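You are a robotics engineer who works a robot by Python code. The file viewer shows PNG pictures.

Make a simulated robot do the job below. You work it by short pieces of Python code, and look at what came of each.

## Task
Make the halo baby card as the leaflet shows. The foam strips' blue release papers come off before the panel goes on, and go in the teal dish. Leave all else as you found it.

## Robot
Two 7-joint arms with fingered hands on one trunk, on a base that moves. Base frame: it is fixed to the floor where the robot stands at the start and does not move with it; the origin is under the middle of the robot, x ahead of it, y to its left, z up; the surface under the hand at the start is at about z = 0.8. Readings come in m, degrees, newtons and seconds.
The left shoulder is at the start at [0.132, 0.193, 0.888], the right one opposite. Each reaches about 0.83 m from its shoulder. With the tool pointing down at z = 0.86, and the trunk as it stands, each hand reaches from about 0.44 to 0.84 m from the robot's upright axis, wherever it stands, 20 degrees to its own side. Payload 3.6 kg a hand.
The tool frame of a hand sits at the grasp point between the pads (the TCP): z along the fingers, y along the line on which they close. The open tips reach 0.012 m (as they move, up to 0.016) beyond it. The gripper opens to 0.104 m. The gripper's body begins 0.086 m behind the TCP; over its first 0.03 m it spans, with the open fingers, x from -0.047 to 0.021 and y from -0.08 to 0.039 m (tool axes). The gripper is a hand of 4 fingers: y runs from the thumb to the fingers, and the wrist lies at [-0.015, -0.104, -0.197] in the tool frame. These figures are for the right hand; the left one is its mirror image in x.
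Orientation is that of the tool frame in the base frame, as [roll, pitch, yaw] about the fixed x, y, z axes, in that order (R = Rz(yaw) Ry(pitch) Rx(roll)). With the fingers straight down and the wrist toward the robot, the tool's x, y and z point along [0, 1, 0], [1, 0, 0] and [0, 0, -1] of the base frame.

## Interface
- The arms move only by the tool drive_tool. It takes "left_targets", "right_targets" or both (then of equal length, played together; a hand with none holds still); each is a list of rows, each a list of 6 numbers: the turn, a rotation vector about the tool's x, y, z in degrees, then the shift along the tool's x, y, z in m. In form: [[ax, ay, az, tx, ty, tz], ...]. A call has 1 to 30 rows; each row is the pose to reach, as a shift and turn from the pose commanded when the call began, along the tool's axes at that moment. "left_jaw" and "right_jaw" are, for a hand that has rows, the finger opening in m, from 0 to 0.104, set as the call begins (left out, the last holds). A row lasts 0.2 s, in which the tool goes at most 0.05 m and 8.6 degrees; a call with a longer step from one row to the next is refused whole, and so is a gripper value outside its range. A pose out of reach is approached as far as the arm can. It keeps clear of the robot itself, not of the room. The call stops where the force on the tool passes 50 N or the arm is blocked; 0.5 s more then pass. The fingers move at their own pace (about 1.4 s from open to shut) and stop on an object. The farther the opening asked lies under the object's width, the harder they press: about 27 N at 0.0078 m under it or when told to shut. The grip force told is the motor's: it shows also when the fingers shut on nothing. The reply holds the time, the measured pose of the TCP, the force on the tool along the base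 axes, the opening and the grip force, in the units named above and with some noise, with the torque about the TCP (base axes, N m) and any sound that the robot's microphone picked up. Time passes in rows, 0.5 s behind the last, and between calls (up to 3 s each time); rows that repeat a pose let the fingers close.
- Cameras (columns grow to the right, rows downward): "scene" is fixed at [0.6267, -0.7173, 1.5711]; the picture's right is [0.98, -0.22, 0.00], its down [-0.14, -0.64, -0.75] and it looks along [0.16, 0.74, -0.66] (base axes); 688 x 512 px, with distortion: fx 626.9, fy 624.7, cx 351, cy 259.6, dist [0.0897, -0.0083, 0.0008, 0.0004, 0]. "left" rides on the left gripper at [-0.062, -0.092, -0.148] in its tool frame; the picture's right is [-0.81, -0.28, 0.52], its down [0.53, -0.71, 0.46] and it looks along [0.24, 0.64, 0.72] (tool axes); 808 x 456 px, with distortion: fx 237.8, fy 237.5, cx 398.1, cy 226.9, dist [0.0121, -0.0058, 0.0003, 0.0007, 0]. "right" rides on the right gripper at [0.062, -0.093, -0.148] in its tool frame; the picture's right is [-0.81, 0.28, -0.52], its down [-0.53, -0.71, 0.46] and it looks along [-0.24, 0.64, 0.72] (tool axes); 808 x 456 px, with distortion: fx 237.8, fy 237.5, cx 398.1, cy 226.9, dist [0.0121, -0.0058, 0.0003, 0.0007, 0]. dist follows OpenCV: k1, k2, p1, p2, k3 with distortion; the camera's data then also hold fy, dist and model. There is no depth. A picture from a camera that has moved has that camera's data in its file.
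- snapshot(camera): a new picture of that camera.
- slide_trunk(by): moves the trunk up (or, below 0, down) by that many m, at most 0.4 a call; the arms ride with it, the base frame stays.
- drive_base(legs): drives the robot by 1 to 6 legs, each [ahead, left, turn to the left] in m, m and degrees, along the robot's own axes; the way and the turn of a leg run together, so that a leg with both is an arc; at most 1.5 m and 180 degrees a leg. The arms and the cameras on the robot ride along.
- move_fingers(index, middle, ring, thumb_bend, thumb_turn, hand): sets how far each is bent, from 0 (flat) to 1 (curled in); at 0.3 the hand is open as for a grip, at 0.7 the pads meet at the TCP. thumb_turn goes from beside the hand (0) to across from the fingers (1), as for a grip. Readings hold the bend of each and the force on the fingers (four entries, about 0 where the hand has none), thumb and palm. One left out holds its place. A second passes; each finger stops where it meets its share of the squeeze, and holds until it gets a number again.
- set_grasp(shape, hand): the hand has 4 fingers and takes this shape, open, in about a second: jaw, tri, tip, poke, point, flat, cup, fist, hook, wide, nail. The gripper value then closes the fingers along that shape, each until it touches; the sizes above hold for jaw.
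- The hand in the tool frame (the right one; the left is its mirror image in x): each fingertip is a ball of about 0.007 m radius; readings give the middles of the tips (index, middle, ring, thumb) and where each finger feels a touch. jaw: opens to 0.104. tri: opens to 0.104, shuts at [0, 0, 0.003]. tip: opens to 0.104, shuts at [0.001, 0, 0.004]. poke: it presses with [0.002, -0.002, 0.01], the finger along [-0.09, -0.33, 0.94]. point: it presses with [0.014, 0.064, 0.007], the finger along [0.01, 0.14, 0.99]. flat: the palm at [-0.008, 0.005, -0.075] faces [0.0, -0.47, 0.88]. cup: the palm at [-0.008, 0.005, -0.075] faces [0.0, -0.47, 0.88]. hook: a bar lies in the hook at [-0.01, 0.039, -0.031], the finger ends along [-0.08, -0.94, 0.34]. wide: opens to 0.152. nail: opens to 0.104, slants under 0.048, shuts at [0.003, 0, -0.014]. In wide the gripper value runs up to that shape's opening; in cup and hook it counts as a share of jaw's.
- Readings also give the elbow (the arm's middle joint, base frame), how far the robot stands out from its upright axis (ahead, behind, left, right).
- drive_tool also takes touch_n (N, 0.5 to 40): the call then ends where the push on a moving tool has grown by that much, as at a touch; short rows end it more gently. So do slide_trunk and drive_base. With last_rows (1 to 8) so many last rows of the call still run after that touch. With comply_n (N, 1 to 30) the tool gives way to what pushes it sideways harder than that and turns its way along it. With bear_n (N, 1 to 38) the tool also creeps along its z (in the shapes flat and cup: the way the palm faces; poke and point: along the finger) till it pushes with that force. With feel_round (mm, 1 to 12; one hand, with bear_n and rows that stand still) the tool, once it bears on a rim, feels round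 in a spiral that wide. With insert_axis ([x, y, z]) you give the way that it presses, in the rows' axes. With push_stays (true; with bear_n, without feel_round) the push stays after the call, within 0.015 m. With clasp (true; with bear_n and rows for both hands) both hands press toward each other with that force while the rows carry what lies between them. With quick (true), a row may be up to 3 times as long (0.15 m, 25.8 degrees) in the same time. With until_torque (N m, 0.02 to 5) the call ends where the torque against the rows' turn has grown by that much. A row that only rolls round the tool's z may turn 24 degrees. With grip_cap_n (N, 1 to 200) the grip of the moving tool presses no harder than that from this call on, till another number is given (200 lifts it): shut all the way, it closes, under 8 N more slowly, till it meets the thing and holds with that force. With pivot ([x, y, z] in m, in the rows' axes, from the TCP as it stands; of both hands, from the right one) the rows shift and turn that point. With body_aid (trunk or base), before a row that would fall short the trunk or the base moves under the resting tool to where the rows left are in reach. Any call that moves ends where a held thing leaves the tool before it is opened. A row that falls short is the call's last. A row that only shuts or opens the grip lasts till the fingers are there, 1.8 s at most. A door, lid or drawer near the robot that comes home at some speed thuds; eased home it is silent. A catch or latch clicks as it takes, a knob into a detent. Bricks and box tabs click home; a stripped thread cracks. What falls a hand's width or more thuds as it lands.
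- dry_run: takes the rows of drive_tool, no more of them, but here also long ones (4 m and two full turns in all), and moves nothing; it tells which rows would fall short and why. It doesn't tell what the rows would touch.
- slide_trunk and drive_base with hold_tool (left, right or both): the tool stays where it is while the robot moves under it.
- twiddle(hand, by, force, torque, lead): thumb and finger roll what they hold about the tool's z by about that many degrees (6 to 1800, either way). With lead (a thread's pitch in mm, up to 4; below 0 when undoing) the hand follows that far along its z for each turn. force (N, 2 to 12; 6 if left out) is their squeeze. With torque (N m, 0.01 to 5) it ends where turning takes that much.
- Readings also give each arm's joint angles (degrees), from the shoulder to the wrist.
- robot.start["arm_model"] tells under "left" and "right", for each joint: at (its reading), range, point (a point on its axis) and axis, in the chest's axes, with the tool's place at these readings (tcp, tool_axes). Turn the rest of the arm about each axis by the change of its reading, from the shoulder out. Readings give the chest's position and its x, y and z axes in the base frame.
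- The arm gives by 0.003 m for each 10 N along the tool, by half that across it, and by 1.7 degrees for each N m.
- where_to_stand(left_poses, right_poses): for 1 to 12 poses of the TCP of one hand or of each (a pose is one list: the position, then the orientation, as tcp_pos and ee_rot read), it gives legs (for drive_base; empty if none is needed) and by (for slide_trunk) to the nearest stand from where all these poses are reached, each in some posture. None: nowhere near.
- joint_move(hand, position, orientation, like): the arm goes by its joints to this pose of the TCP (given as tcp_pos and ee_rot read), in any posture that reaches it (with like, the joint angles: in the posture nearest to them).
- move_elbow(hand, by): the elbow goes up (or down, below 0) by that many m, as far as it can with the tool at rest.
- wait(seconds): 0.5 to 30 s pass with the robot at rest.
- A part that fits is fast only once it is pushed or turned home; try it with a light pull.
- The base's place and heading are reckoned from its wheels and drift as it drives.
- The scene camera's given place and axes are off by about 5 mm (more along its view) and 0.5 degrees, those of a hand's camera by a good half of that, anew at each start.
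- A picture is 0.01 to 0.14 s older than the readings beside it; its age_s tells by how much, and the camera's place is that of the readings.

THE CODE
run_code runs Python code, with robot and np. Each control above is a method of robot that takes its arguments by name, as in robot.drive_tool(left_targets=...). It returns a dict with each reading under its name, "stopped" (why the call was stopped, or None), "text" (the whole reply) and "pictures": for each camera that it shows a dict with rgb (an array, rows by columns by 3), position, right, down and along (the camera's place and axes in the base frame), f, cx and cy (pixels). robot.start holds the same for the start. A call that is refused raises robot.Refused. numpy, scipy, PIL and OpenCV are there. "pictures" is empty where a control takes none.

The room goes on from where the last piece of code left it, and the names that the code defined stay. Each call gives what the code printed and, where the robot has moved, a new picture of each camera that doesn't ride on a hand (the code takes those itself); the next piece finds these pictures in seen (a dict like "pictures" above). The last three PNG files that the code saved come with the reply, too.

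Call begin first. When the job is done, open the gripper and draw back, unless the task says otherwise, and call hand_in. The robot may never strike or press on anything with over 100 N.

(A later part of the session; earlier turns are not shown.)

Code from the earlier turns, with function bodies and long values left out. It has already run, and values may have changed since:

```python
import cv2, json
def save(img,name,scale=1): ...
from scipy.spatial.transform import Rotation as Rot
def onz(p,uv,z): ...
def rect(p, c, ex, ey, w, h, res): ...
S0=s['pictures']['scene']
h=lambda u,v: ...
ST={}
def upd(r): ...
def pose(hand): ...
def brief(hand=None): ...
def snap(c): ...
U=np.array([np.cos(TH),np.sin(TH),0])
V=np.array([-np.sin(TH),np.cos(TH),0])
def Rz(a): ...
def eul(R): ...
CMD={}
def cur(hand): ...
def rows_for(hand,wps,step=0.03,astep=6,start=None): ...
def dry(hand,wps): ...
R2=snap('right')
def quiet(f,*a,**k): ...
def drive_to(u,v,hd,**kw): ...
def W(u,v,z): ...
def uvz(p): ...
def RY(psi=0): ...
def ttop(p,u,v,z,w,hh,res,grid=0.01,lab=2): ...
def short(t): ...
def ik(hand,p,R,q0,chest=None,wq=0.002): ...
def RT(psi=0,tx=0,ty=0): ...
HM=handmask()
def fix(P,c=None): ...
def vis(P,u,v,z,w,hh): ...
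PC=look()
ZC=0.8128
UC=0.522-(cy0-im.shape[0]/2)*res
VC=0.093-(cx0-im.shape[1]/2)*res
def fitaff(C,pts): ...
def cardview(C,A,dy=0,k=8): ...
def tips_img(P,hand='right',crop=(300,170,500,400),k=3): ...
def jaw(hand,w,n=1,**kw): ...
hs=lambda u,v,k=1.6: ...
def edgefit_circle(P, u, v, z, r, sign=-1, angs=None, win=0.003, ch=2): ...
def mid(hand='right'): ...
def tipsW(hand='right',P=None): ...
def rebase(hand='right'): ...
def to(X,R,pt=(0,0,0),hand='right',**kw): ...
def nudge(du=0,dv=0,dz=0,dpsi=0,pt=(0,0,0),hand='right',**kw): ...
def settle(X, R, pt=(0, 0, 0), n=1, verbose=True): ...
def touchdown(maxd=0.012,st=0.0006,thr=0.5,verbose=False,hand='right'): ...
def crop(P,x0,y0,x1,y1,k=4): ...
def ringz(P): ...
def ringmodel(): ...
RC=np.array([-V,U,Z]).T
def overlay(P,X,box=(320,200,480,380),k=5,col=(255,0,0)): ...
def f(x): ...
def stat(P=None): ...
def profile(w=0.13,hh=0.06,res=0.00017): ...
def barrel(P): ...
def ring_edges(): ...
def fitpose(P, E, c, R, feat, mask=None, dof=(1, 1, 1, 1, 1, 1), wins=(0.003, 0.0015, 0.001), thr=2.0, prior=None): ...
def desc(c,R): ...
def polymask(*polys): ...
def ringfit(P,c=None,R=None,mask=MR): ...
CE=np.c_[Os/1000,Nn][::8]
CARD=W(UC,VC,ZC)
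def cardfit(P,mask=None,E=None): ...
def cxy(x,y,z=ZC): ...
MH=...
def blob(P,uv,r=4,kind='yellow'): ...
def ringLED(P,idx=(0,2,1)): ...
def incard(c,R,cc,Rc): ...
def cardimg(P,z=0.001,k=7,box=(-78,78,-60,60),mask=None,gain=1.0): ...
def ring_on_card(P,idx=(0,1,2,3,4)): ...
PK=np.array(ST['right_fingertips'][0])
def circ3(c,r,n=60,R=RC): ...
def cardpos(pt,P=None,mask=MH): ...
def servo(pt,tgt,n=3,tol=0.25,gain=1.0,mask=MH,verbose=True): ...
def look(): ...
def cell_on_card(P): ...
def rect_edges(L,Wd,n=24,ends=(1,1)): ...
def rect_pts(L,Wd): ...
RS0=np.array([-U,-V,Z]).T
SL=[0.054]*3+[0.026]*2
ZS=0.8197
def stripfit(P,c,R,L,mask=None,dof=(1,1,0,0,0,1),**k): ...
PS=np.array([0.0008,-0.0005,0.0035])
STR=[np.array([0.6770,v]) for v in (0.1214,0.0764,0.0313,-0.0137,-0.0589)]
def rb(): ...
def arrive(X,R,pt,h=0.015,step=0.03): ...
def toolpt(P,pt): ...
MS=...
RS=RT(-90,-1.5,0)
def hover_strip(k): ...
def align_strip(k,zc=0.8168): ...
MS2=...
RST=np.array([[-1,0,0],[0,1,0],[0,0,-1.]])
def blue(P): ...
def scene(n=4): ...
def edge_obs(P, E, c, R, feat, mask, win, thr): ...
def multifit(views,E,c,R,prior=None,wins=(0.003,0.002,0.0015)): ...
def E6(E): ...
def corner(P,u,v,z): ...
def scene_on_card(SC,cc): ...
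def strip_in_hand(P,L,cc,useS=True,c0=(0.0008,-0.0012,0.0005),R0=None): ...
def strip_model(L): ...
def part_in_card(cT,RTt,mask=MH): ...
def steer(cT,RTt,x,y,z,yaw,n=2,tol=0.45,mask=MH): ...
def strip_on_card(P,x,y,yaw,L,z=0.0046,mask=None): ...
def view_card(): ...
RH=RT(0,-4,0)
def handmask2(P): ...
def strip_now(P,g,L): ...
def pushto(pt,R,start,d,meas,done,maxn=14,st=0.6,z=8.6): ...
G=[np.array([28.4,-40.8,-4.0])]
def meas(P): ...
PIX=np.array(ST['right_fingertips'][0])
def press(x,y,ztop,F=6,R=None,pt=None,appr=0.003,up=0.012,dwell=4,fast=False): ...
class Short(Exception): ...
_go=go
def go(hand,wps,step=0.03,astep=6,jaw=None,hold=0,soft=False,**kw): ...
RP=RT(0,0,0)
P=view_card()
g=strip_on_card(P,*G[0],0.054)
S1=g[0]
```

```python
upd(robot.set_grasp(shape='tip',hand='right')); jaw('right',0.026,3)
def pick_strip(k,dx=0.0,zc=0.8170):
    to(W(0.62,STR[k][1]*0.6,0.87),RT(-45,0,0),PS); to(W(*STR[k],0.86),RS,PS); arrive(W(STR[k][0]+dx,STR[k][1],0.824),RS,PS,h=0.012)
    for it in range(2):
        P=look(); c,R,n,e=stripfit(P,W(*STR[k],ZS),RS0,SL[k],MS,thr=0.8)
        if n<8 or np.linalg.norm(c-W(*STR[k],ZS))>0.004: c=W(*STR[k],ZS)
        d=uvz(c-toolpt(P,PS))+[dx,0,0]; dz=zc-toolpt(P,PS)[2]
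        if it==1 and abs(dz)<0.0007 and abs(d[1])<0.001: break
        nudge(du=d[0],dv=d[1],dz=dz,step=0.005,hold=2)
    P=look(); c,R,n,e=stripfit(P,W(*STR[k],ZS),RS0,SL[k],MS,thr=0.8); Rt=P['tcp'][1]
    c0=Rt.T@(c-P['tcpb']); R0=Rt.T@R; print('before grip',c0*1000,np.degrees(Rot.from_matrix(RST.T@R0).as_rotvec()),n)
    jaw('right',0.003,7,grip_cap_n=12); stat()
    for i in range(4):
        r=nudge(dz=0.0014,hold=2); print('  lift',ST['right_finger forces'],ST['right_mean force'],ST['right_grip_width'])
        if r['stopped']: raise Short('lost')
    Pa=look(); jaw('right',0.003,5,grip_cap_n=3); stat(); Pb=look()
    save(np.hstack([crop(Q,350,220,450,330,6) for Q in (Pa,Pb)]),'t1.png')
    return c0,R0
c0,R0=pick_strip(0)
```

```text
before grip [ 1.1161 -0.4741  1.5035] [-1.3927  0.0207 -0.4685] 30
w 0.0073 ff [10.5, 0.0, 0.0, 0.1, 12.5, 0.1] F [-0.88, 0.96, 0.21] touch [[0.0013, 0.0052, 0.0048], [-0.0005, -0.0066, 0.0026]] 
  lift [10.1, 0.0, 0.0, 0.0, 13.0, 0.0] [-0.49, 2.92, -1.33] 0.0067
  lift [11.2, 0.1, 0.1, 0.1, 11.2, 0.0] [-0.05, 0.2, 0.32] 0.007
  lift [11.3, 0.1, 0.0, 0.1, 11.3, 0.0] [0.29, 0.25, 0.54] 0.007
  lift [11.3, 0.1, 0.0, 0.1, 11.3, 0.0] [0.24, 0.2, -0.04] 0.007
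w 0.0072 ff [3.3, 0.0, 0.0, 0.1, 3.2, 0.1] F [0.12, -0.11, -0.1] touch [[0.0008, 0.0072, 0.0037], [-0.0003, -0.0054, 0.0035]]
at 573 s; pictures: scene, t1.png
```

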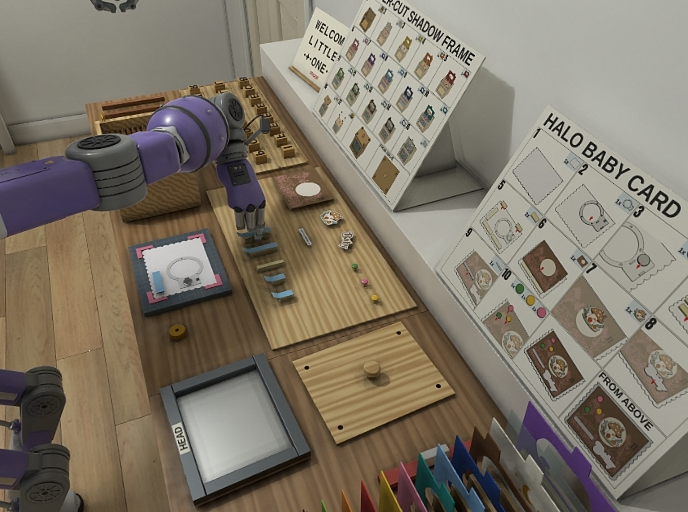

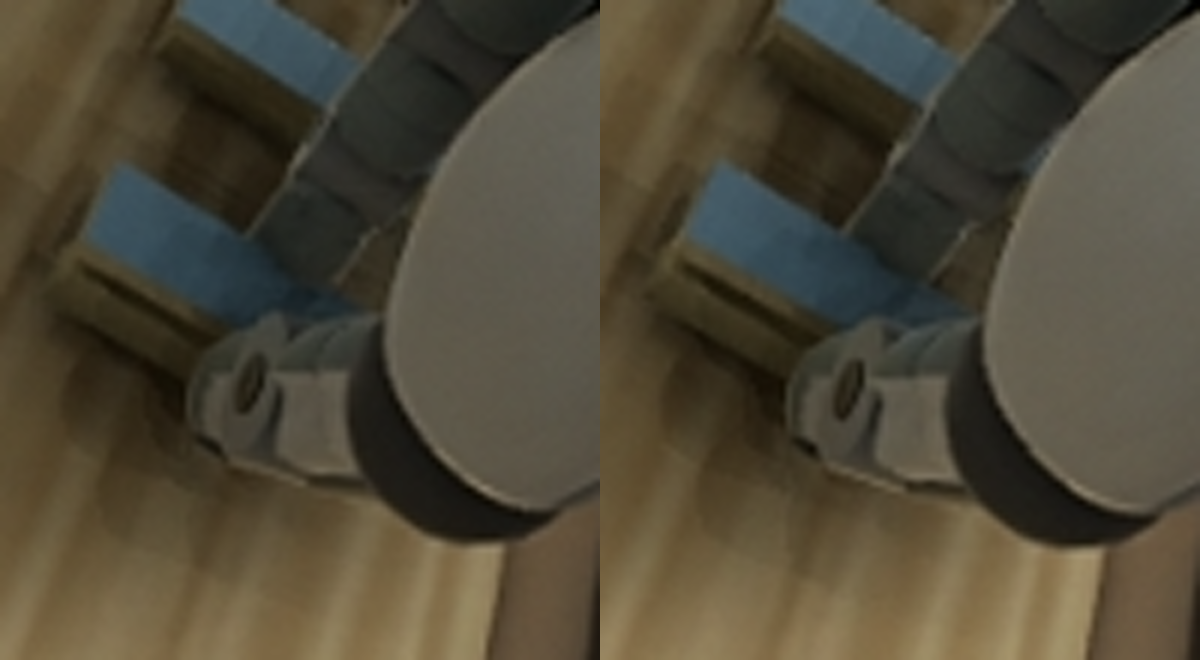

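```python
nudge(dz=0.04,step=0.01); to(cxy(-55,0,0.865),RS,PS,step=0.02); rb(); r=to(cxy(-55,0,0.829),RS,PS,step=0.005,touch_n=4,hold=2); brief('right')
P=look(); cc,Rc,n,e=cardfit(P,MH); print(desc(cc,Rc),n,e)
cT,RTt=strip_in_hand(P,0.054,cc,c0=(0.001,0.0005,0.0015)); print(incard(toolpt(P,cT),P['tcp'][1]@RTt,cc,Rc))
save(P['rgb'],'t1.png',1.5)
```

```text
right pos [0.4853, 0.2368, 0.8315] rot [178.5, 0.2, 10.4] F [-0.1, -1.0, 0.6] w 0.0071 gf 2.4 ff [3.2, 0.0, 0.0, 0.0, 3.1, 0.0] q [124.5, -3.8, -105.2, 85.8, -88.1, 113.3, -1.7] elb [0.4663, 0.0636, 1.102]
t 579.1 stopped None
uvz [0.5235 0.0915 0.8129] tilt(x,y) 0.0 0.0 yaw 0.0 132 0.10631043263683378
in hand [ 2.0903 -0.2452 -0.4089] [-8.2805  0.4619  0.0289] [27, 45] 0.23
[-55.8322  -1.5103  18.2459  -6.8069   0.4289 -89.7151]
at 579 s; pictures: scene, t0.png, t1.png
```

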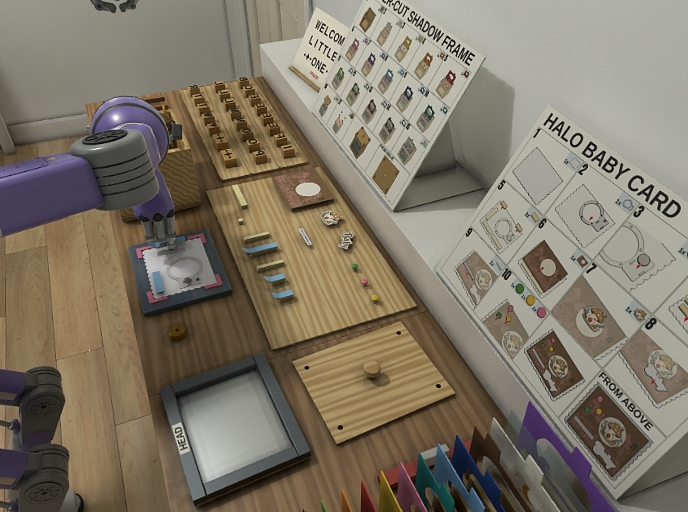

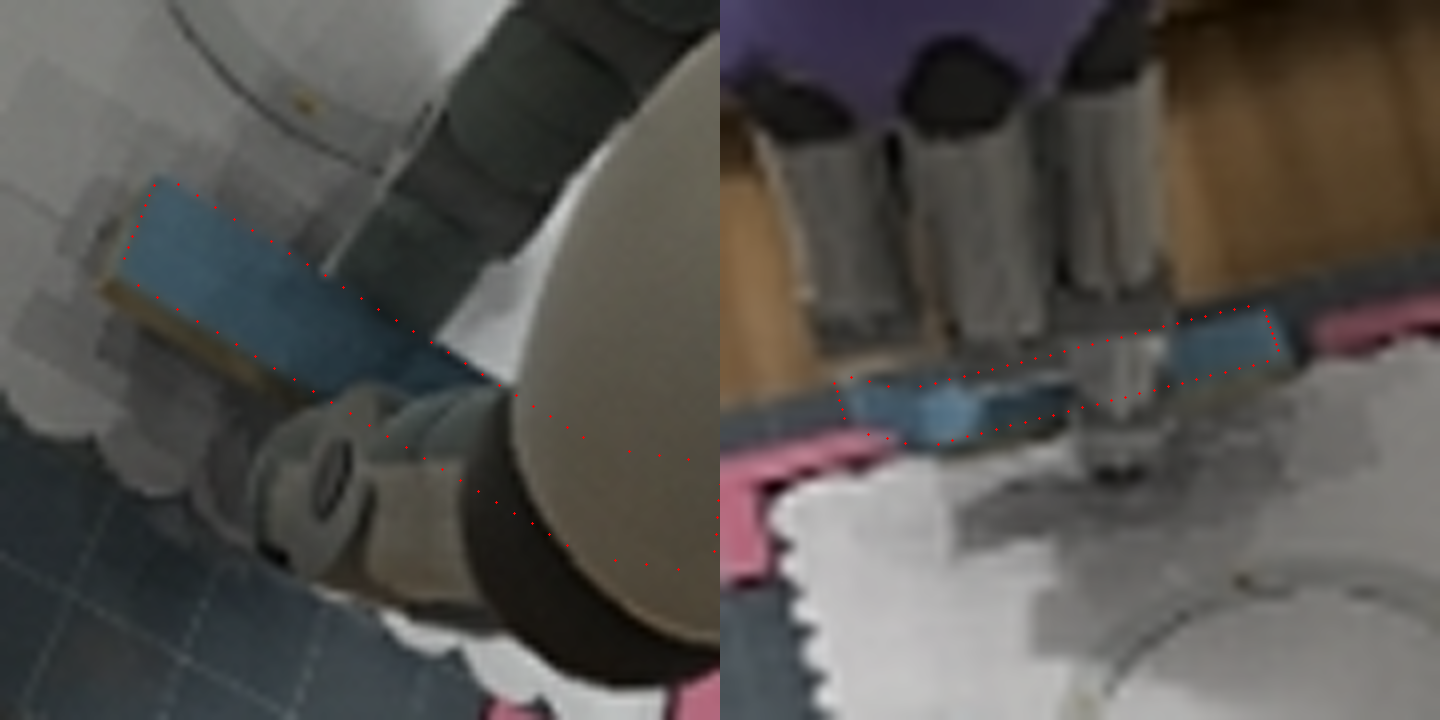

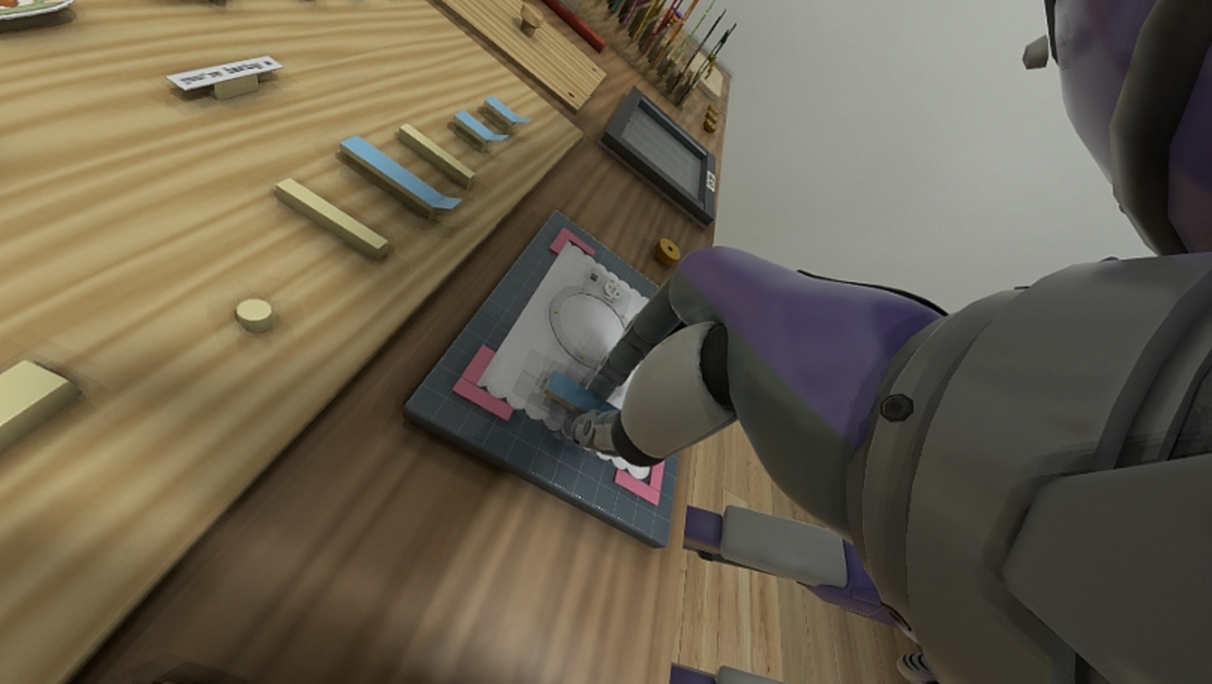

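```python
def strip_in_hand2(P,L,c0):
    Rt=P['tcp'][1]; t=[a for a in ST['right_touch'] if a]; cw=toolpt(P,(c0[0],(t[0][1]+t[-1][1])/2,c0[2]+0.0002))
    def prior(c,R):
        d=Rt.T@(c-cw); e=Rot.from_matrix((Rt@RST).T@R).as_rotvec(); return np.r_[d[0]/0.002,d[1]/0.0008,d[2]/0.0001,(e[0]+0.025)/0.005,e[1]/0.003]*0.4
    E=E6(rect_edges(L,0.013,ends=(0,1))); c,R,n,e=multifit([(P,blue(P),MS2,0.8,1)],E,cw,Rt@RST,prior)
    cT,RTt=Rt.T@(c-P['tcpb']),Rt.T@R; print('in hand',cT*1000,np.degrees(Rot.from_matrix(RST.T@RTt).as_rotvec()),n,round(e,2),'touch y',(t[0][1]+t[-1][1])*500)
    save(overlay(P,c+E[:,:3]@R.T,box=(350,225,440,315),k=8),'t0.png'); return cT,RTt
cT,RTt=strip_in_hand2(P,0.054,c0)
zt=8.0+(0.0035-cT[2])*1000
L,P,cc,Rc=steer(cT,RTt,-55.2,0,zt+2.5,-90,n=1); L,P,cc,Rc=steer(cT,RTt,-55.2,0,zt+0.6,-90,n=2); stat()
jaw('right',0.022,5); stat(); nudge(dz=0.04,step=0.008)
to(W(0.56,0.08,0.88),RT(-45,0,0),PS); P=view_card(); g=strip_on_card(P,-55,0,-90,0.054); print(g); save(cardimg(P,z=0.0045),'t1.png')
```

```text
in hand [1.584  0.9868 1.7088] [-1.635   0.0038 -1.4685] [26] 0.28 touch y 0.5
  at [-54.54  -2.01  16.17  -0.16  -0.01 -91.19] [3.2, 0.0, 0.0, 0.0, 3.1, 0.0]
  at [-55.4    0.29  13.09   0.08  -0.33 -89.96] [3.0, 0.0, 0.0, 0.0, 3.0, 0.0]
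  at [-55.38   0.29  13.07   0.08  -0.33 -89.95] [3.0, 0.0, 0.0, 0.0, 3.0, 0.0]
  at [-55.31   0.53  10.31   0.12  -0.29 -89.96] [3.0, 0.0, 0.0, 0.0, 2.9, 0.1]
  at [-54.79  -0.83  10.31   0.07  -0.32 -89.93] [3.0, 0.1, 0.1, 0.0, 3.0, 0.1]
w 0.0069 ff [3.0, 0.1, 0.1, 0.0, 3.0, 0.1] F [0.0, 0.09, 0.0] touch [[0.0016, 0.0068, 0.0042], [-0.0005, -0.0054, 0.0024]] 
w 0.0193 ff [0.1, 0.1, 0.1, 0.0, 0.0, 0.1] F [-0.1, -0.08, 0.18] touch None 
(array([-55.41,  -0.86, -87.33]), 56, 0.03)
at 590 s; pictures: scene, t0.png, t1.png
```

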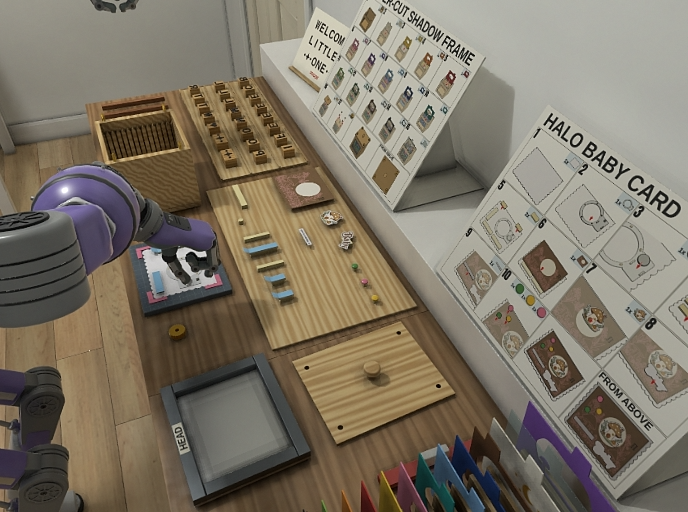

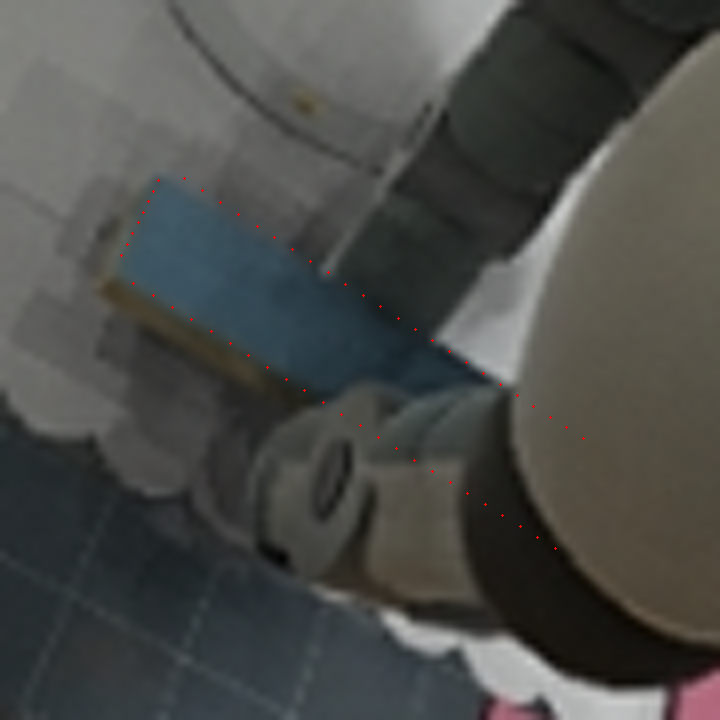

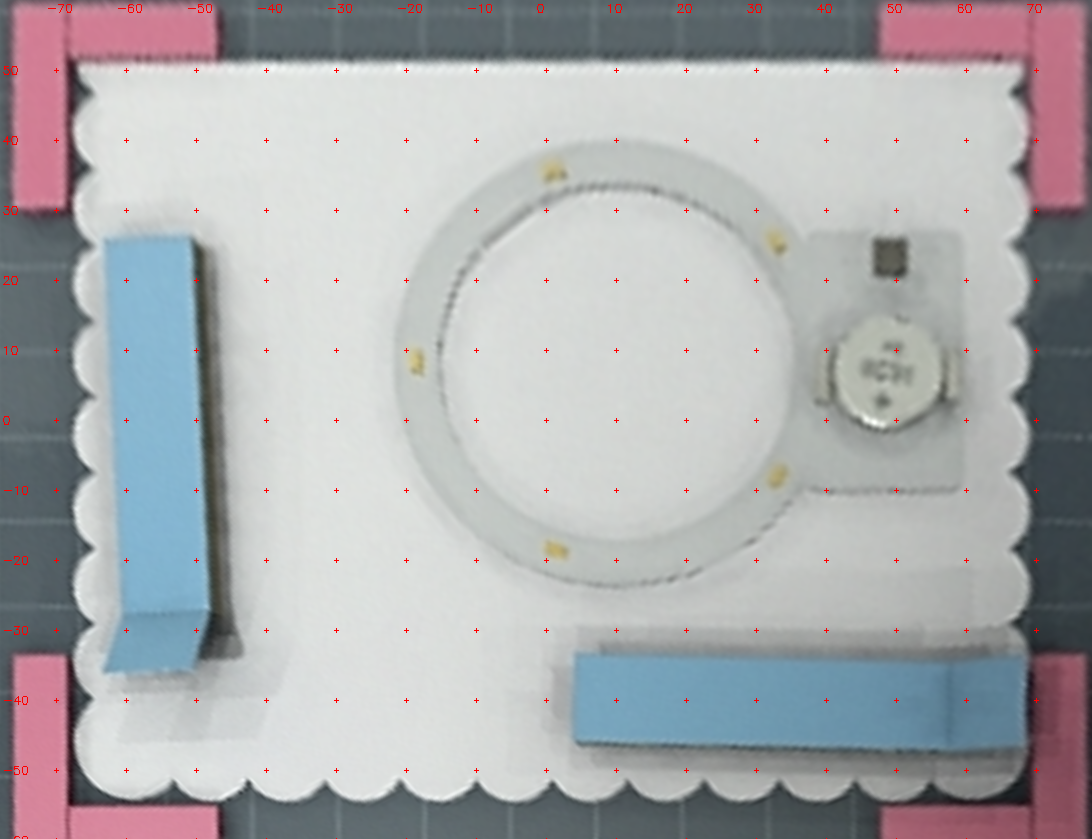

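```python
jaw('right',0.05,3); PTH=np.array(ST['right_fingertips'][3]); G[0]=g[0]
pushto(PTH,RH,(-55.4+1.1+6.5+8,-23),(-1,0),meas,lambda g:g[2]<-89.2,z=9.4,st=0.5)
P=view_card(); g=strip_on_card(P,*G[0],0.054); print(g)
```

```text
tip [-40.8 -22.9   9. ] part [-55.87  -1.33 -86.92] 0.1
  tip [-41.7 -22.7  10. ] part [-55.87  -1.22 -87.  ] 0.1
  tip [-42.2 -22.5   9.7] part [-55.85  -1.15 -86.89] 0.1
  tip [-42.2 -22.5   9.7] part [-55.84  -1.14 -86.9 ] 0.1
  tip [-42.6 -23.4   9.8] part [-55.9   -1.13 -87.08] 0.0
  tip [-43.6 -23.    9.7] part [-56.55  -1.03 -88.  ] 0.1
  tip [-43.5 -23.    9.6] part [-56.56  -1.08 -87.96] 0.1
  tip [-43.5 -23.    9.7] part [-56.55  -1.01 -87.86] 0.1
  tip [-43.9 -23.8   8.9] part [-57.11  -1.3  -88.93] 0.8
  tip [-44.8 -23.5   8.8] part [-57.36  -1.16 -89.52] 0.1
(array([-57.08,  -0.73, -90.17]), 56, 0.01)
at 604 s; pictures: scene
```

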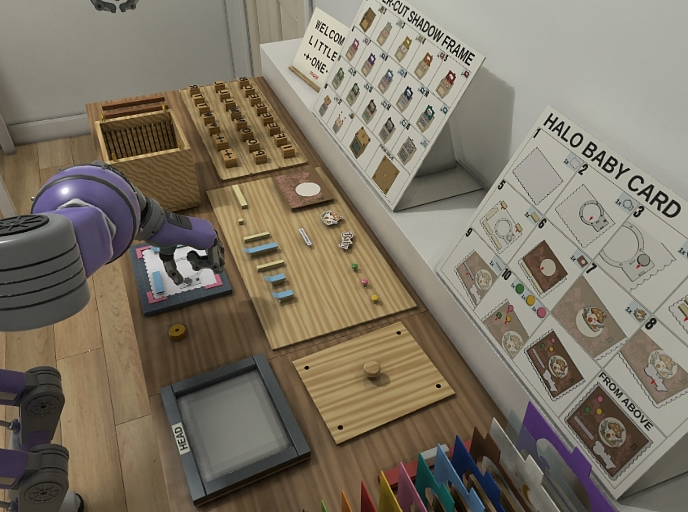

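```python
G[0]=g[0]
def push_blind(pt,R,start,d,stop,z=9.4,st=0.5,maxn=12):
    arrive(cxy(*start,ZC+z/1000+0.001),R,pt,h=0.016); d=np.array(d,float); nrm=np.array([-d[1],d[0]])
    for i in range(maxn):
        P=look(); cc,Rc,n,e=cardfit(P,handmask2(P)); L=Rc.T@(toolpt(P,pt)-cc)*1000; f=max(ST['right_finger forces']); rem=stop-L[:2]@d; print('  tip',L.round(1),f,n)
        if rem<0.35 or f>1.2: break
        m=d*min(max(rem*0.5,0.35),1.0)+nrm*np.clip((np.array(start)-L[:2])@nrm,-0.5,0.5)*0.6
        nudge(du=m[1]/1000,dv=-m[0]/1000,dz=float(np.clip(z-L[2],-1,1))*0.0006,hold=2)
    nudge(du=-d[1]*0.002,dv=d[0]*0.002); nudge(dz=0.022,step=0.007)
push_blind(PTH,RH,(-71,-0.7),(1,0),-61.8-4.7)
P=view_card(); g=strip_on_card(P,*G[0],0.054); print(g)
```

```text
tip [-69.6  -0.2  18.1] 0.1 181
  tip [-68.7  -0.8  17.2] 0.1 184
  tip [-67.8  -1.1  17.3] 0.1 186
  tip [-66.3  -0.5  17.1] 0.1 188
(array([-57.1 ,  -0.85, -90.14]), 56, 0.1)
at 612 s; pictures: scene
```

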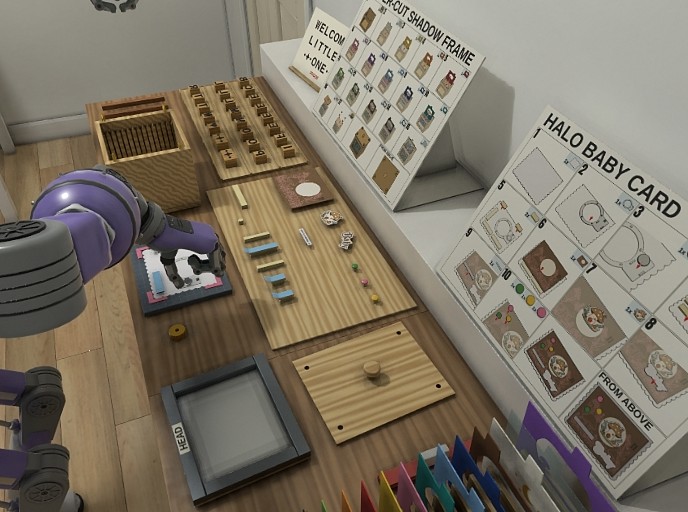

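```python
def push_blind(pt,R,start,d,stop,z=9.4,st=0.5,maxn=12):
    arrive(cxy(*start,ZC+z/1000),R,pt,h=0.014); d=np.array(d,float); nrm=np.array([-d[1],d[0]])
    servo(pt,(*start,z),n=1,mask=handmask2(look()),verbose=False)
    for i in range(maxn):
        P=look(); cc,Rc,n,e=cardfit(P,handmask2(P)); L=Rc.T@(toolpt(P,pt)-cc)*1000; f=max(ST['right_finger forces']); rem=stop-L[:2]@d; print('  tip',L.round(1),f,n)
        if rem<0.35 or f>1.2: break
        m=d*min(max(rem*0.5,0.35),1.0)+nrm*np.clip((np.array(start)-L[:2])@nrm,-0.5,0.5)*0.6
        nudge(du=m[1]/1000,dv=-m[0]/1000,dz=float(np.clip(z-L[2],-1,1))*0.0006,hold=2)
    nudge(du=-d[1]*0.002,dv=d[0]*0.002); nudge(dz=0.022,step=0.007)
push_blind(PTH,RH,(-71.5,-0.7),(1,0),-61.8-4.9)
P=view_card(); g=strip_on_card(P,*G[0],0.054); print(g)
```

```text
tip [-72.1  -2.4   8.7] 0.1 161
  tip [-71.   -2.    9.2] 0.1 162
  tip [-70.8  -1.9   9.1] 0.1 161
  tip [-69.6  -1.3  10.2] 0.1 164
  tip [-68.3  -0.8  10.4] 0.1 165
  tip [-67.3  -1.1   9.1] 0.1 167
  tip [-67.3  -1.1   9.1] 0.1 167
  tip [-65.9  -0.5   9.3] 0.1 167
(array([-53.11,  -0.64, -88.17]), 56, 0.04)
at 624 s; pictures: scene
```

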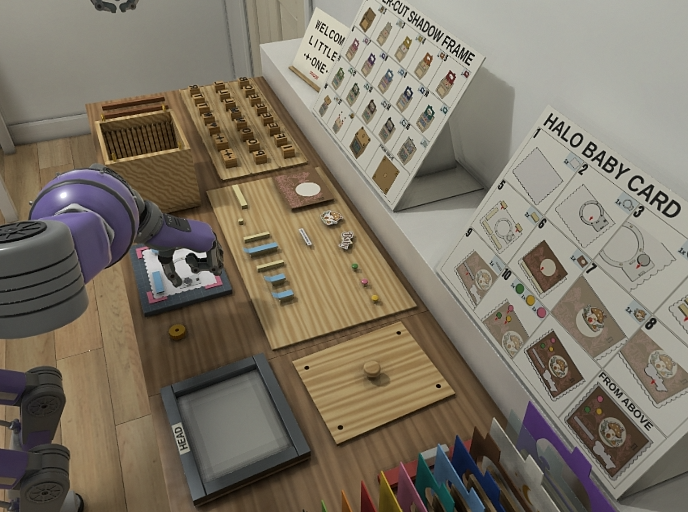

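```python
G[0]=g[0]
pushto(PTH,RH,(-53.1+0.4+6.5+7,-12),(-1,0),meas,lambda g:g[0]<-55.0,z=9.5,st=0.4,maxn=18)
P=view_card(); g=strip_on_card(P,*G[0],0.054); print(g)
```

```text
tip [-40.1 -11.2   9.3] part [-53.5   -0.85 -87.71] 0.1
  tip [-40.1 -11.2   9.3] part [-53.49  -0.87 -87.77] 0.1
  tip [-41.  -10.8   9.4] part [-53.85  -0.82 -88.01] 0.1
  tip [-41.  -10.9   9.3] part [-53.94  -0.86 -88.19] 0.1
  tip [-41.4 -11.8   9.7] part [-53.92  -0.82 -88.22] 0.0
  tip [-42.3 -11.4   9.7] part [-54.67  -0.68 -89.1 ] 0.1
  tip [-42.3 -11.4   9.6] part [-54.68  -0.69 -89.17] 0.1
  tip [-42.3 -11.4   9.7] part [-54.71  -0.7  -89.1 ] 0.1
  tip [-43.2 -10.9   9.4] part [-55.45  -0.56 -90.14] 0.1
(array([-55.  ,  -0.26, -90.44]), 56, 0.01)
at 636 s; pictures: scene
```

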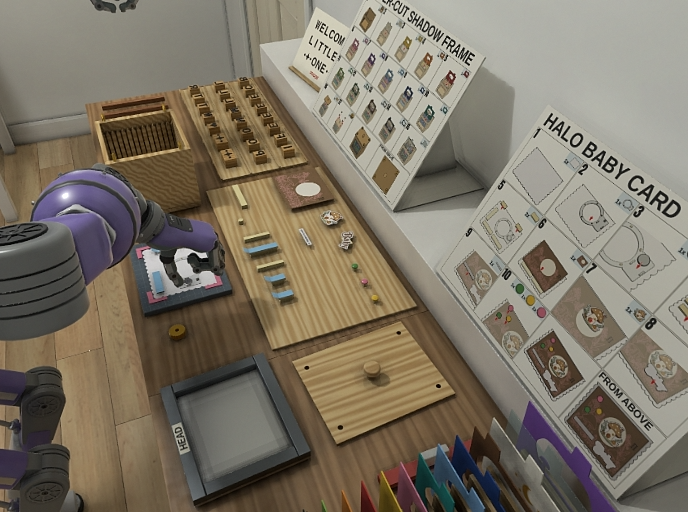

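```python
upd(robot.set_grasp(shape='poke',hand='right'))
for y in (2,18,-12): press(-55.5,y,ZC+0.0046,F=6)
P=view_card(); g=strip_on_card(P,*G[0],0.054); print(g); S2=g[0]
CMD['left']=None; to(W(0.58,0.60,1.0),RY(0),hand='left',hold=2); D1=snap('left')
save(D1['rgb'],'t0.png',1.5); save(ttop(D1,0.54,0.58,0.81,0.4,0.3,0.0004,0.02,2),'t1.png')
```

```text
deep
press (-55.5, 2) ff [3.8, 0.0, 0.0, 0.0, 0.0, 0.1] F [-0.81, -0.26, 4.65] touch [array([-61.1,  -7.5, 816.8])]
press (-55.5, 18) ff [2.6, 0.1, 0.0, 0.0, 0.0, 0.2] F [1.1, -0.02, 4.72] touch [array([-58.4,  11.8, 817. ])]
press (-55.5, -12) ff [5.2, 0.0, 0.0, 0.0, 0.1, 0.0] F [-0.69, -0.44, 6.52] touch [array([-59.9, -14.5, 816. ])]
(array([-55.  ,  -0.34, -90.49]), 56, 0.01)
at 670 s; pictures: scene, t0.png, t1.png
```

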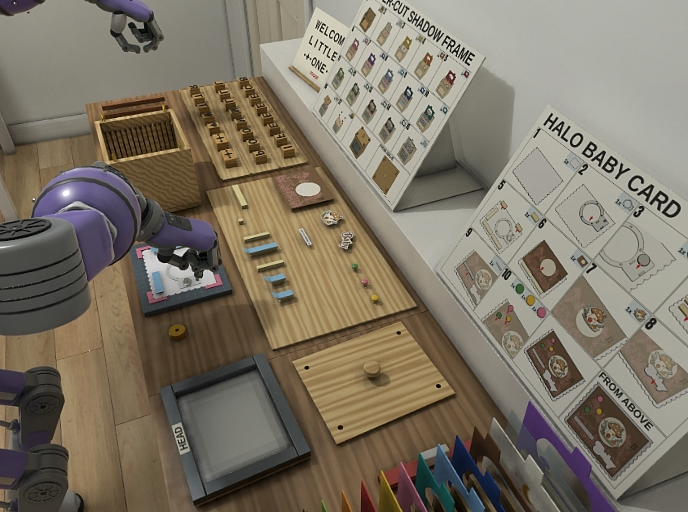

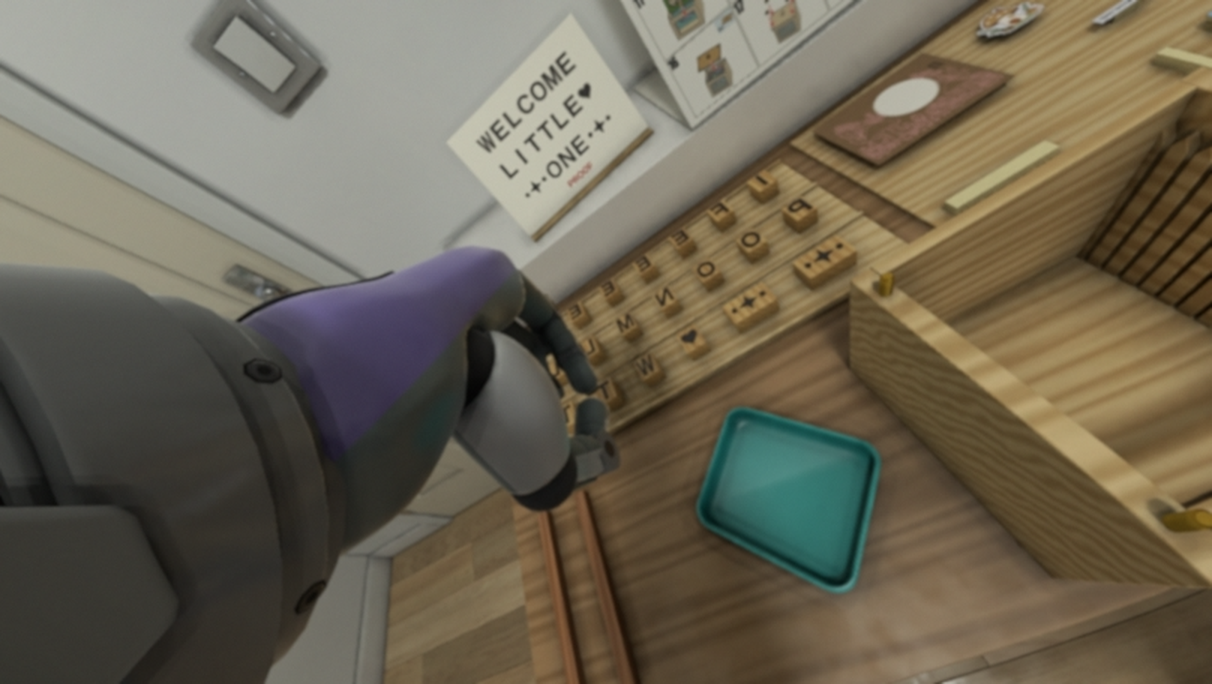

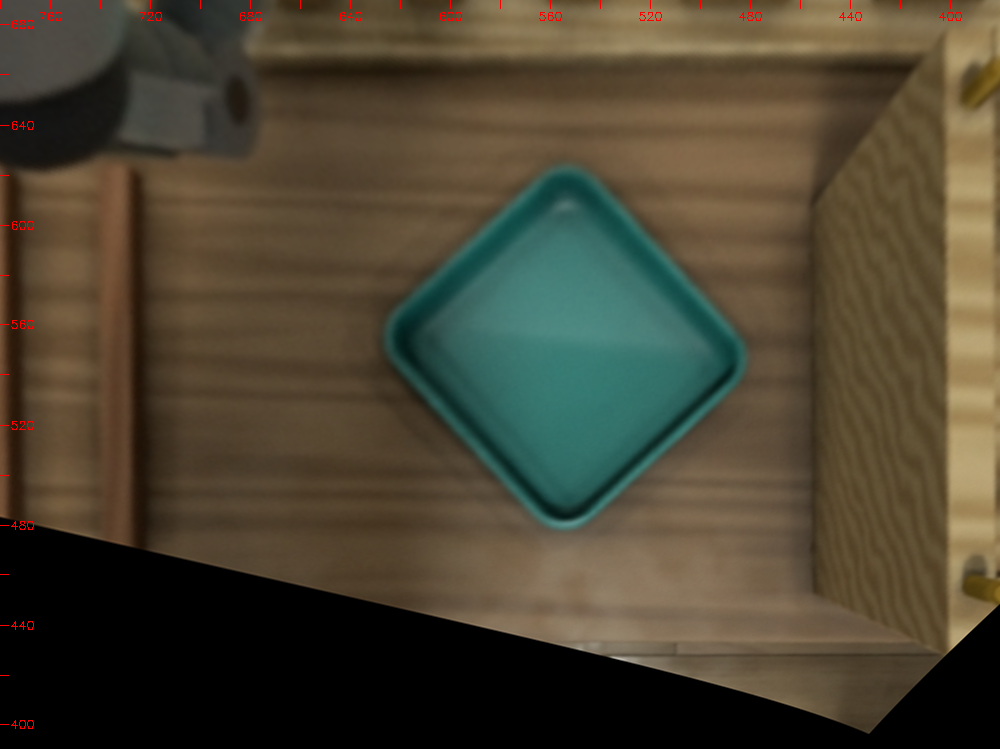

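```python
print('wall foot',uvz(onz(S0,(40,143),0)),uvz(onz(S0,(2,148),0)))
print('thing left',uvz(onz(S0,(10,220),0)),'table leg foot',uvz(onz(R2,h(300,105),0)))
print(ST['stands out'],ST['robot x, y, heading'],uvz([*ST['robot x, y, heading'][:2],0]))
def plist(p,R): return [float(a) for a in list(p)+list(eul(R))]
poses=[plist(W(0.551,0.553,0.84),RY(0)),plist(W(0.551,0.553,1.0),RY(0)),plist(cxy(63,-40,0.826),RY(0)),plist(cxy(-55,-33,0.826),RY(-90)),plist(W(*STR[4],0.82),RY(-90))]
print(robot.where_to_stand(right_poses=poses)['text'])
cp,cR=np.array(ST['chest position']),np.array(ST['chest axes']).T
for dv in (0.12,0.17,0.22):
    for p in poses:
        q,e,a,pts=ik('right',np.array(p[:3]),Rot.from_euler('xyz',p[3:],degrees=True).as_matrix(),np.array(ST['right_joint angles']),(cp+W(-0.01,dv,0),cR)); print(dv,uvz(p[:3]),q.round(0),round(e,4),round(a,1),'elbow',uvz(pts[3]))
```

```text
wall foot [0.1618 2.1917 0.    ] [0.0027 2.205  0.    ]
thing left [0.0225 1.6009 0.    ] table leg foot [0.4926 0.7685 0.    ]
[0.556, 0.278, 0.579, 0.484] [0.0564, 0.1362, 10.2] [0.0796 0.1241 0.    ]
legs: [[0.075, 0.3, 0.0]]
by: 0.0
0.12 [0.551 0.553 0.84 ] [ 110.  -23.  -90.   67. -140.   83.  -89.] 0.0229 7.1 elbow [0.4164 0.1997 1.0397]
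0.12 [0.551 0.553 1.   ] [ 140.  -23.  -90.   66. -111.   83.  -89.] 0.0231 7.2 elbow [0.4111 0.1997 1.1824]
0.12 [0.4821 0.0296 0.826 ] [ 140.   71. -129.  143. -145.   65.  -93.] 0.0 0.0 elbow [ 0.2692 -0.2358  1.1198]
0.12 [0.4891 0.1476 0.826 ] [ 136.   15. -119.  110.  -85.   99.    1.] 0.0 0.0 elbow [ 0.4501 -0.0032  1.1578]
0.12 [ 0.677  -0.0589  0.82  ] [ 127.   32. -115.   71. -108.   93.  -49.] 0.0 0.0 elbow [ 0.4251 -0.0919  1.111 ]
0.17 [0.551 0.553 0.84 ] [ 112.  -23.  -92.   67. -136.   89.  -89.] 0.0002 0.1 elbow [0.4188 0.2497 1.0514]
0.17 [0.551 0.553 1.   ] [ 141.  -23.  -90.   65. -109.   89.  -92.] 0.0006 0.2 elbow [0.4098 0.2497 1.1866]
0.17 [0.4821 0.0296 0.826 ] [ 140.   83. -127.  140. -141.   60. -108.] 0.0 0.0 elbow [ 0.2067 -0.2055  1.1015]
0.17 [0.4891 0.1476 0.826 ] [ 137.   24. -121.  116.  -90.   99.   -2.] 0.0 0.0 elbow [ 0.4371 -0.0016  1.158 ]
0.17 [ 0.677  -0.0589  0.82  ] [ 128.   37. -116.   70. -109.   90.  -54.] 0.0 0.0 elbow [ 0.4117 -0.0652  1.1114]
0.22 [0.551 0.553 0.84 ] [ 128.  -15. -107.   82. -119.   79.  -76.] 0.0 0.0 elbow [0.4401 0.2609 1.1209]
0.22 [0.551 0.553 1.   ] [ 146.  -13.  -96.   80. -103.   85.  -86.] 0.0 0.0 elbow [0.4211 0.2503 1.2168]
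0.22 [0.4821 0.0296 0.826 ] [ 137.   93. -122.  136. -135.   54. -123.] 0.0 0.0 elbow [ 0.1566 -0.1609  1.0878]
0.22 [0.4891 0.1476 0.826 ] [ 137.   33. -122.  120.  -95.  100.   -6.] 0.0 0.0 elbow [0.416  0.0004 1.1542]
0.22 [ 0.677  -0.0589  0.82  ] [ 128.   41. -117.   67. -110.   87.  -60.] 0.0 0.0 elbow [ 0.3994 -0.0333  1.11  ]
at 670 s; pictures: scene
```

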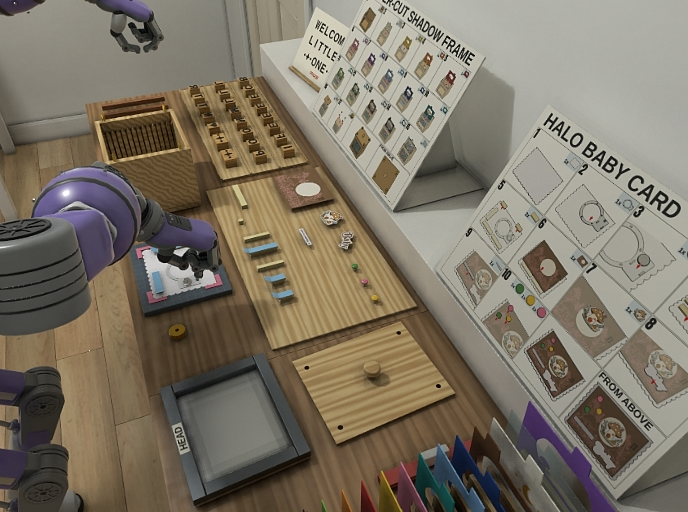

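```python
COR=[np.eye(3),np.zeros(3)]; RAW={}
def upd(r):
    for k,v in r.items():
        if k not in('pictures','text'): RAW[k]=v
    ST.update(RAW); Rk,tk=COR
    for hd in ('left','right'):
        ST[hd+'_tcp_pos']=np.round(Rk@np.array(RAW[hd+'_tcp_pos'])+tk,5); ST[hd+'_ee_rot']=np.round(eul(Rk@Rot.from_euler('xyz',RAW[hd+'_ee_rot'],degrees=True).as_matrix()),2)
    x,y,hd=RAW['robot x, y, heading']; p=Rk@np.array([x,y,0])+tk; ST['robot x, y, heading']=[p[0],p[1],hd+eul(Rk)[2]]
    return r
def snap(c):
    P=dict(robot.snapshot(camera=c)['pictures'][c])
    if c!='scene':
        Rk,tk=COR; P['position']=Rk@np.array(P['position'])+tk
        for k in ('right','down','along'): P[k]=Rk@np.array(P[k])
    return P
def retie(n=3):
    cs_=[];an=[]
    for i in range(n):
        to(W(0.545+0.012*i,-0.01+0.01*i,0.87),RY(0),hold=2); P=look(); f=P['rgb'][...,1].astype(np.float32)
        # coarse: match the top view with the reference
        a=rect(PC,CARD,-V,-U,0.17,0.14,0.0005); b=rect(P,CARD,-V,-U,0.23,0.20,0.0005); pk=lambda im:np.clip(im[...,0].astype(np.float32)-im[...,1]-20,0,40)
        _,mx,_,(x,y)=cv2.minMaxLoc(cv2.matchTemplate(pk(b),pk(a),cv2.TM_CCOEFF_NORMED)); c0_=CARD-V*(x-60)*0.0005-U*(y-60)*0.0005
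        cc,Rc,nn,e=fitpose(P,CE,c0_,RC,f,HM>0,dof=(1,1,1,0,0,1),wins=(0.003,0.0015,0.001),thr=2); print(round(mx,2),desc(cc,Rc),nn,round(e,2)); cs_.append(cc); an.append(eul(Rc@RC.T)[2])
    c=np.mean(cs_,0); Rn=Rz(-np.mean(an)); t=CARD-Rn@c; t[2]=0
    COR[0],COR[1]=Rn@COR[0],Rn@COR[1]+t; upd({}); CMD.clear(); print('COR',eul(COR[0]),COR[1],'base',uvz([*ST['robot x, y, heading'][:2],0]),ST['robot x, y, heading'][2])
upd({})
to(W(0.56,0.56,1.14),RY(0),hand='left'); to(W(0.54,-0.05,1.02),RY(0))
drive_to(0.075,0.365,10.2); to(W(0.545,0.0,1.02),RY(0)); retie(); brief()
```

```text
Traceback (most recent call last):
  File "code85", line 27, in <module>
    upd({})
    ~~~^^^^
  File "code85", line 8, in upd
    ST[hd+'_tcp_pos']=np.round(Rk@np.array(RAW[hd+'_tcp_pos'])+tk,5); ST[hd+'_ee_rot']=np.round(eul(Rk@Rot.from_euler('xyz',RAW[hd+'_ee_rot'],degrees=True).as_matrix()),2)
                                           ~~~^^^^^^^^^^^^^^^
KeyError: 'left_tcp_pos'
at 670 s; pictures: none, as the robot has not moved
```

```python
RAW.update(ST); upd({})
to(W(0.56,0.56,1.14),RY(0),hand='left'); to(W(0.54,-0.05,1.02),RY(0))
drive_to(0.075,0.365,10.2); to(W(0.545,0.0,1.02),RY(0)); retie(); brief()
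```

```text
None [np.float64(0.006), np.float64(0.3763), np.float64(9.9)]
0.99 uvz [0.5233 0.0933 0.8134] tilt(x,y) 0.0 0.0 yaw -0.3 305 0.1
0.99 uvz [0.5228 0.0934 0.813 ] tilt(x,y) 0.0 0.0 yaw -0.3 305 0.1
0.99 uvz [0.522  0.0938 0.813 ] tilt(x,y) 0.0 0.0 yaw -0.2 302 0.1
COR [0.     0.     0.2618] [ 0.0004 -0.0032  0.    ] base [0.0707 0.3658 0.    ] 10.161804624862768
left pos [0.4042 0.8897 1.138 ] rot [-179.9     0.1   100.26] F [-0.2, 0.6, -0.4] w 0.0045 gf 0.1 ff [0.0, 0.0, 0.1, 0.1, 0.0, 0.0] q [118.5, 74.2, -38.7, 92.9, 80.2, -102.0, 12.9] elb [0.1043, 0.8896, 1.1206]
right pos [0.559  0.1114 0.872 ] rot [-179.8     0.    100.46] F [-0.1, 0.1, 0.0] w 0.0 gf 0.0 ff [0.0, 0.0, 0.1, 0.0, 0.1, 0.1] q [126.9, 85.0, -102.0, 117.4, -116.6, 53.2, -138.6] elb [0.2294, -0.0934, 1.104]
t 681.6 stopped None
at 682 s; pictures: scene
```

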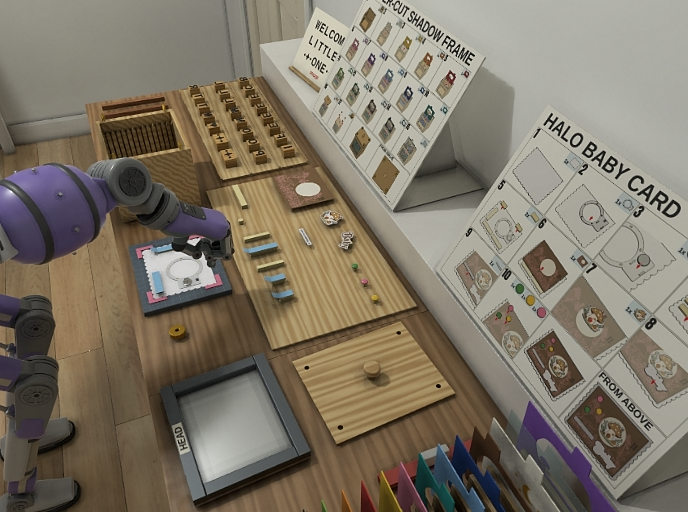

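```python
upd(robot.set_grasp(shape='tip',hand='right')); jaw('right',0.024,3); print(ST['right_fingertips'])
RB=RT(0,-1.5,0)
def tabpoint(S,L,s=0.0085,below=0.0):
    a=np.radians(38); r=L/2+s*np.cos(a)+below*np.sin(a); z=0.0046+s*np.sin(a)-below*np.cos(a); y=np.radians(S[2])
    return np.array([S[0]+r*1000*np.cos(y),S[1]+r*1000*np.sin(y),z*1000])
T=tabpoint(S1,0.054); print(T)
print(short(dry('right',[(W(0.551,0.2,1.0),RY(0)),(W(0.551,0.553,1.0),RY(0)),(W(0.551,0.553,0.84),RY(0))])))
arrive(cxy(T[0],T[1],ZC+T[2]/1000),RB,PS,h=0.02); L,P=servo(PS,T+[0,0,0.3],n=3,tol=0.45); stat(P)
cc,Rc,n,e=cardfit(P,MH); E=strip_model(0.054); X=cc+(np.array([S1[0]/1000,S1[1]/1000,0.0046])+E[:,:3]@Rz(S1[2]).T)@Rc.T
save(overlay(P,X,box=(330,200,460,340),k=6),'t0.png'); save(crop(scene(),130,240,220,320,9),'t1.png')
```

```text
[[0.0014, 0.0173, 0.004], [-0.0095, -0.0044, -0.0464], [-0.025, -0.007, -0.0559], [-0.0002, -0.0213, 0.0035]]
[ 64.5998 -41.0869   9.8331]
every row is in reach
  at [ 66.0814 -40.3951  22.0334] [0.1, 0.0, 0.0, 0.0, 0.0, 0.1]
  at [ 64.6422 -40.544    8.5039] [0.0, 0.0, 0.0, 0.0, 0.0, 0.1]
  at [ 65.4928 -42.0291  10.6022] [0.0, 0.0, 0.0, 0.0, 0.0, 0.1]
  at [ 63.699  -40.4155   9.9703] [0.0, 0.0, 0.1, 0.0, 0.0, 0.0]
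w 0.0244 ff [0.0, 0.0, 0.1, 0.0, 0.0, 0.0] F [0.13, 0.03, 0.01] touch None [0.4804 0.0291 0.8235]
at 689 s; pictures: scene, t0.png, t1.png
```

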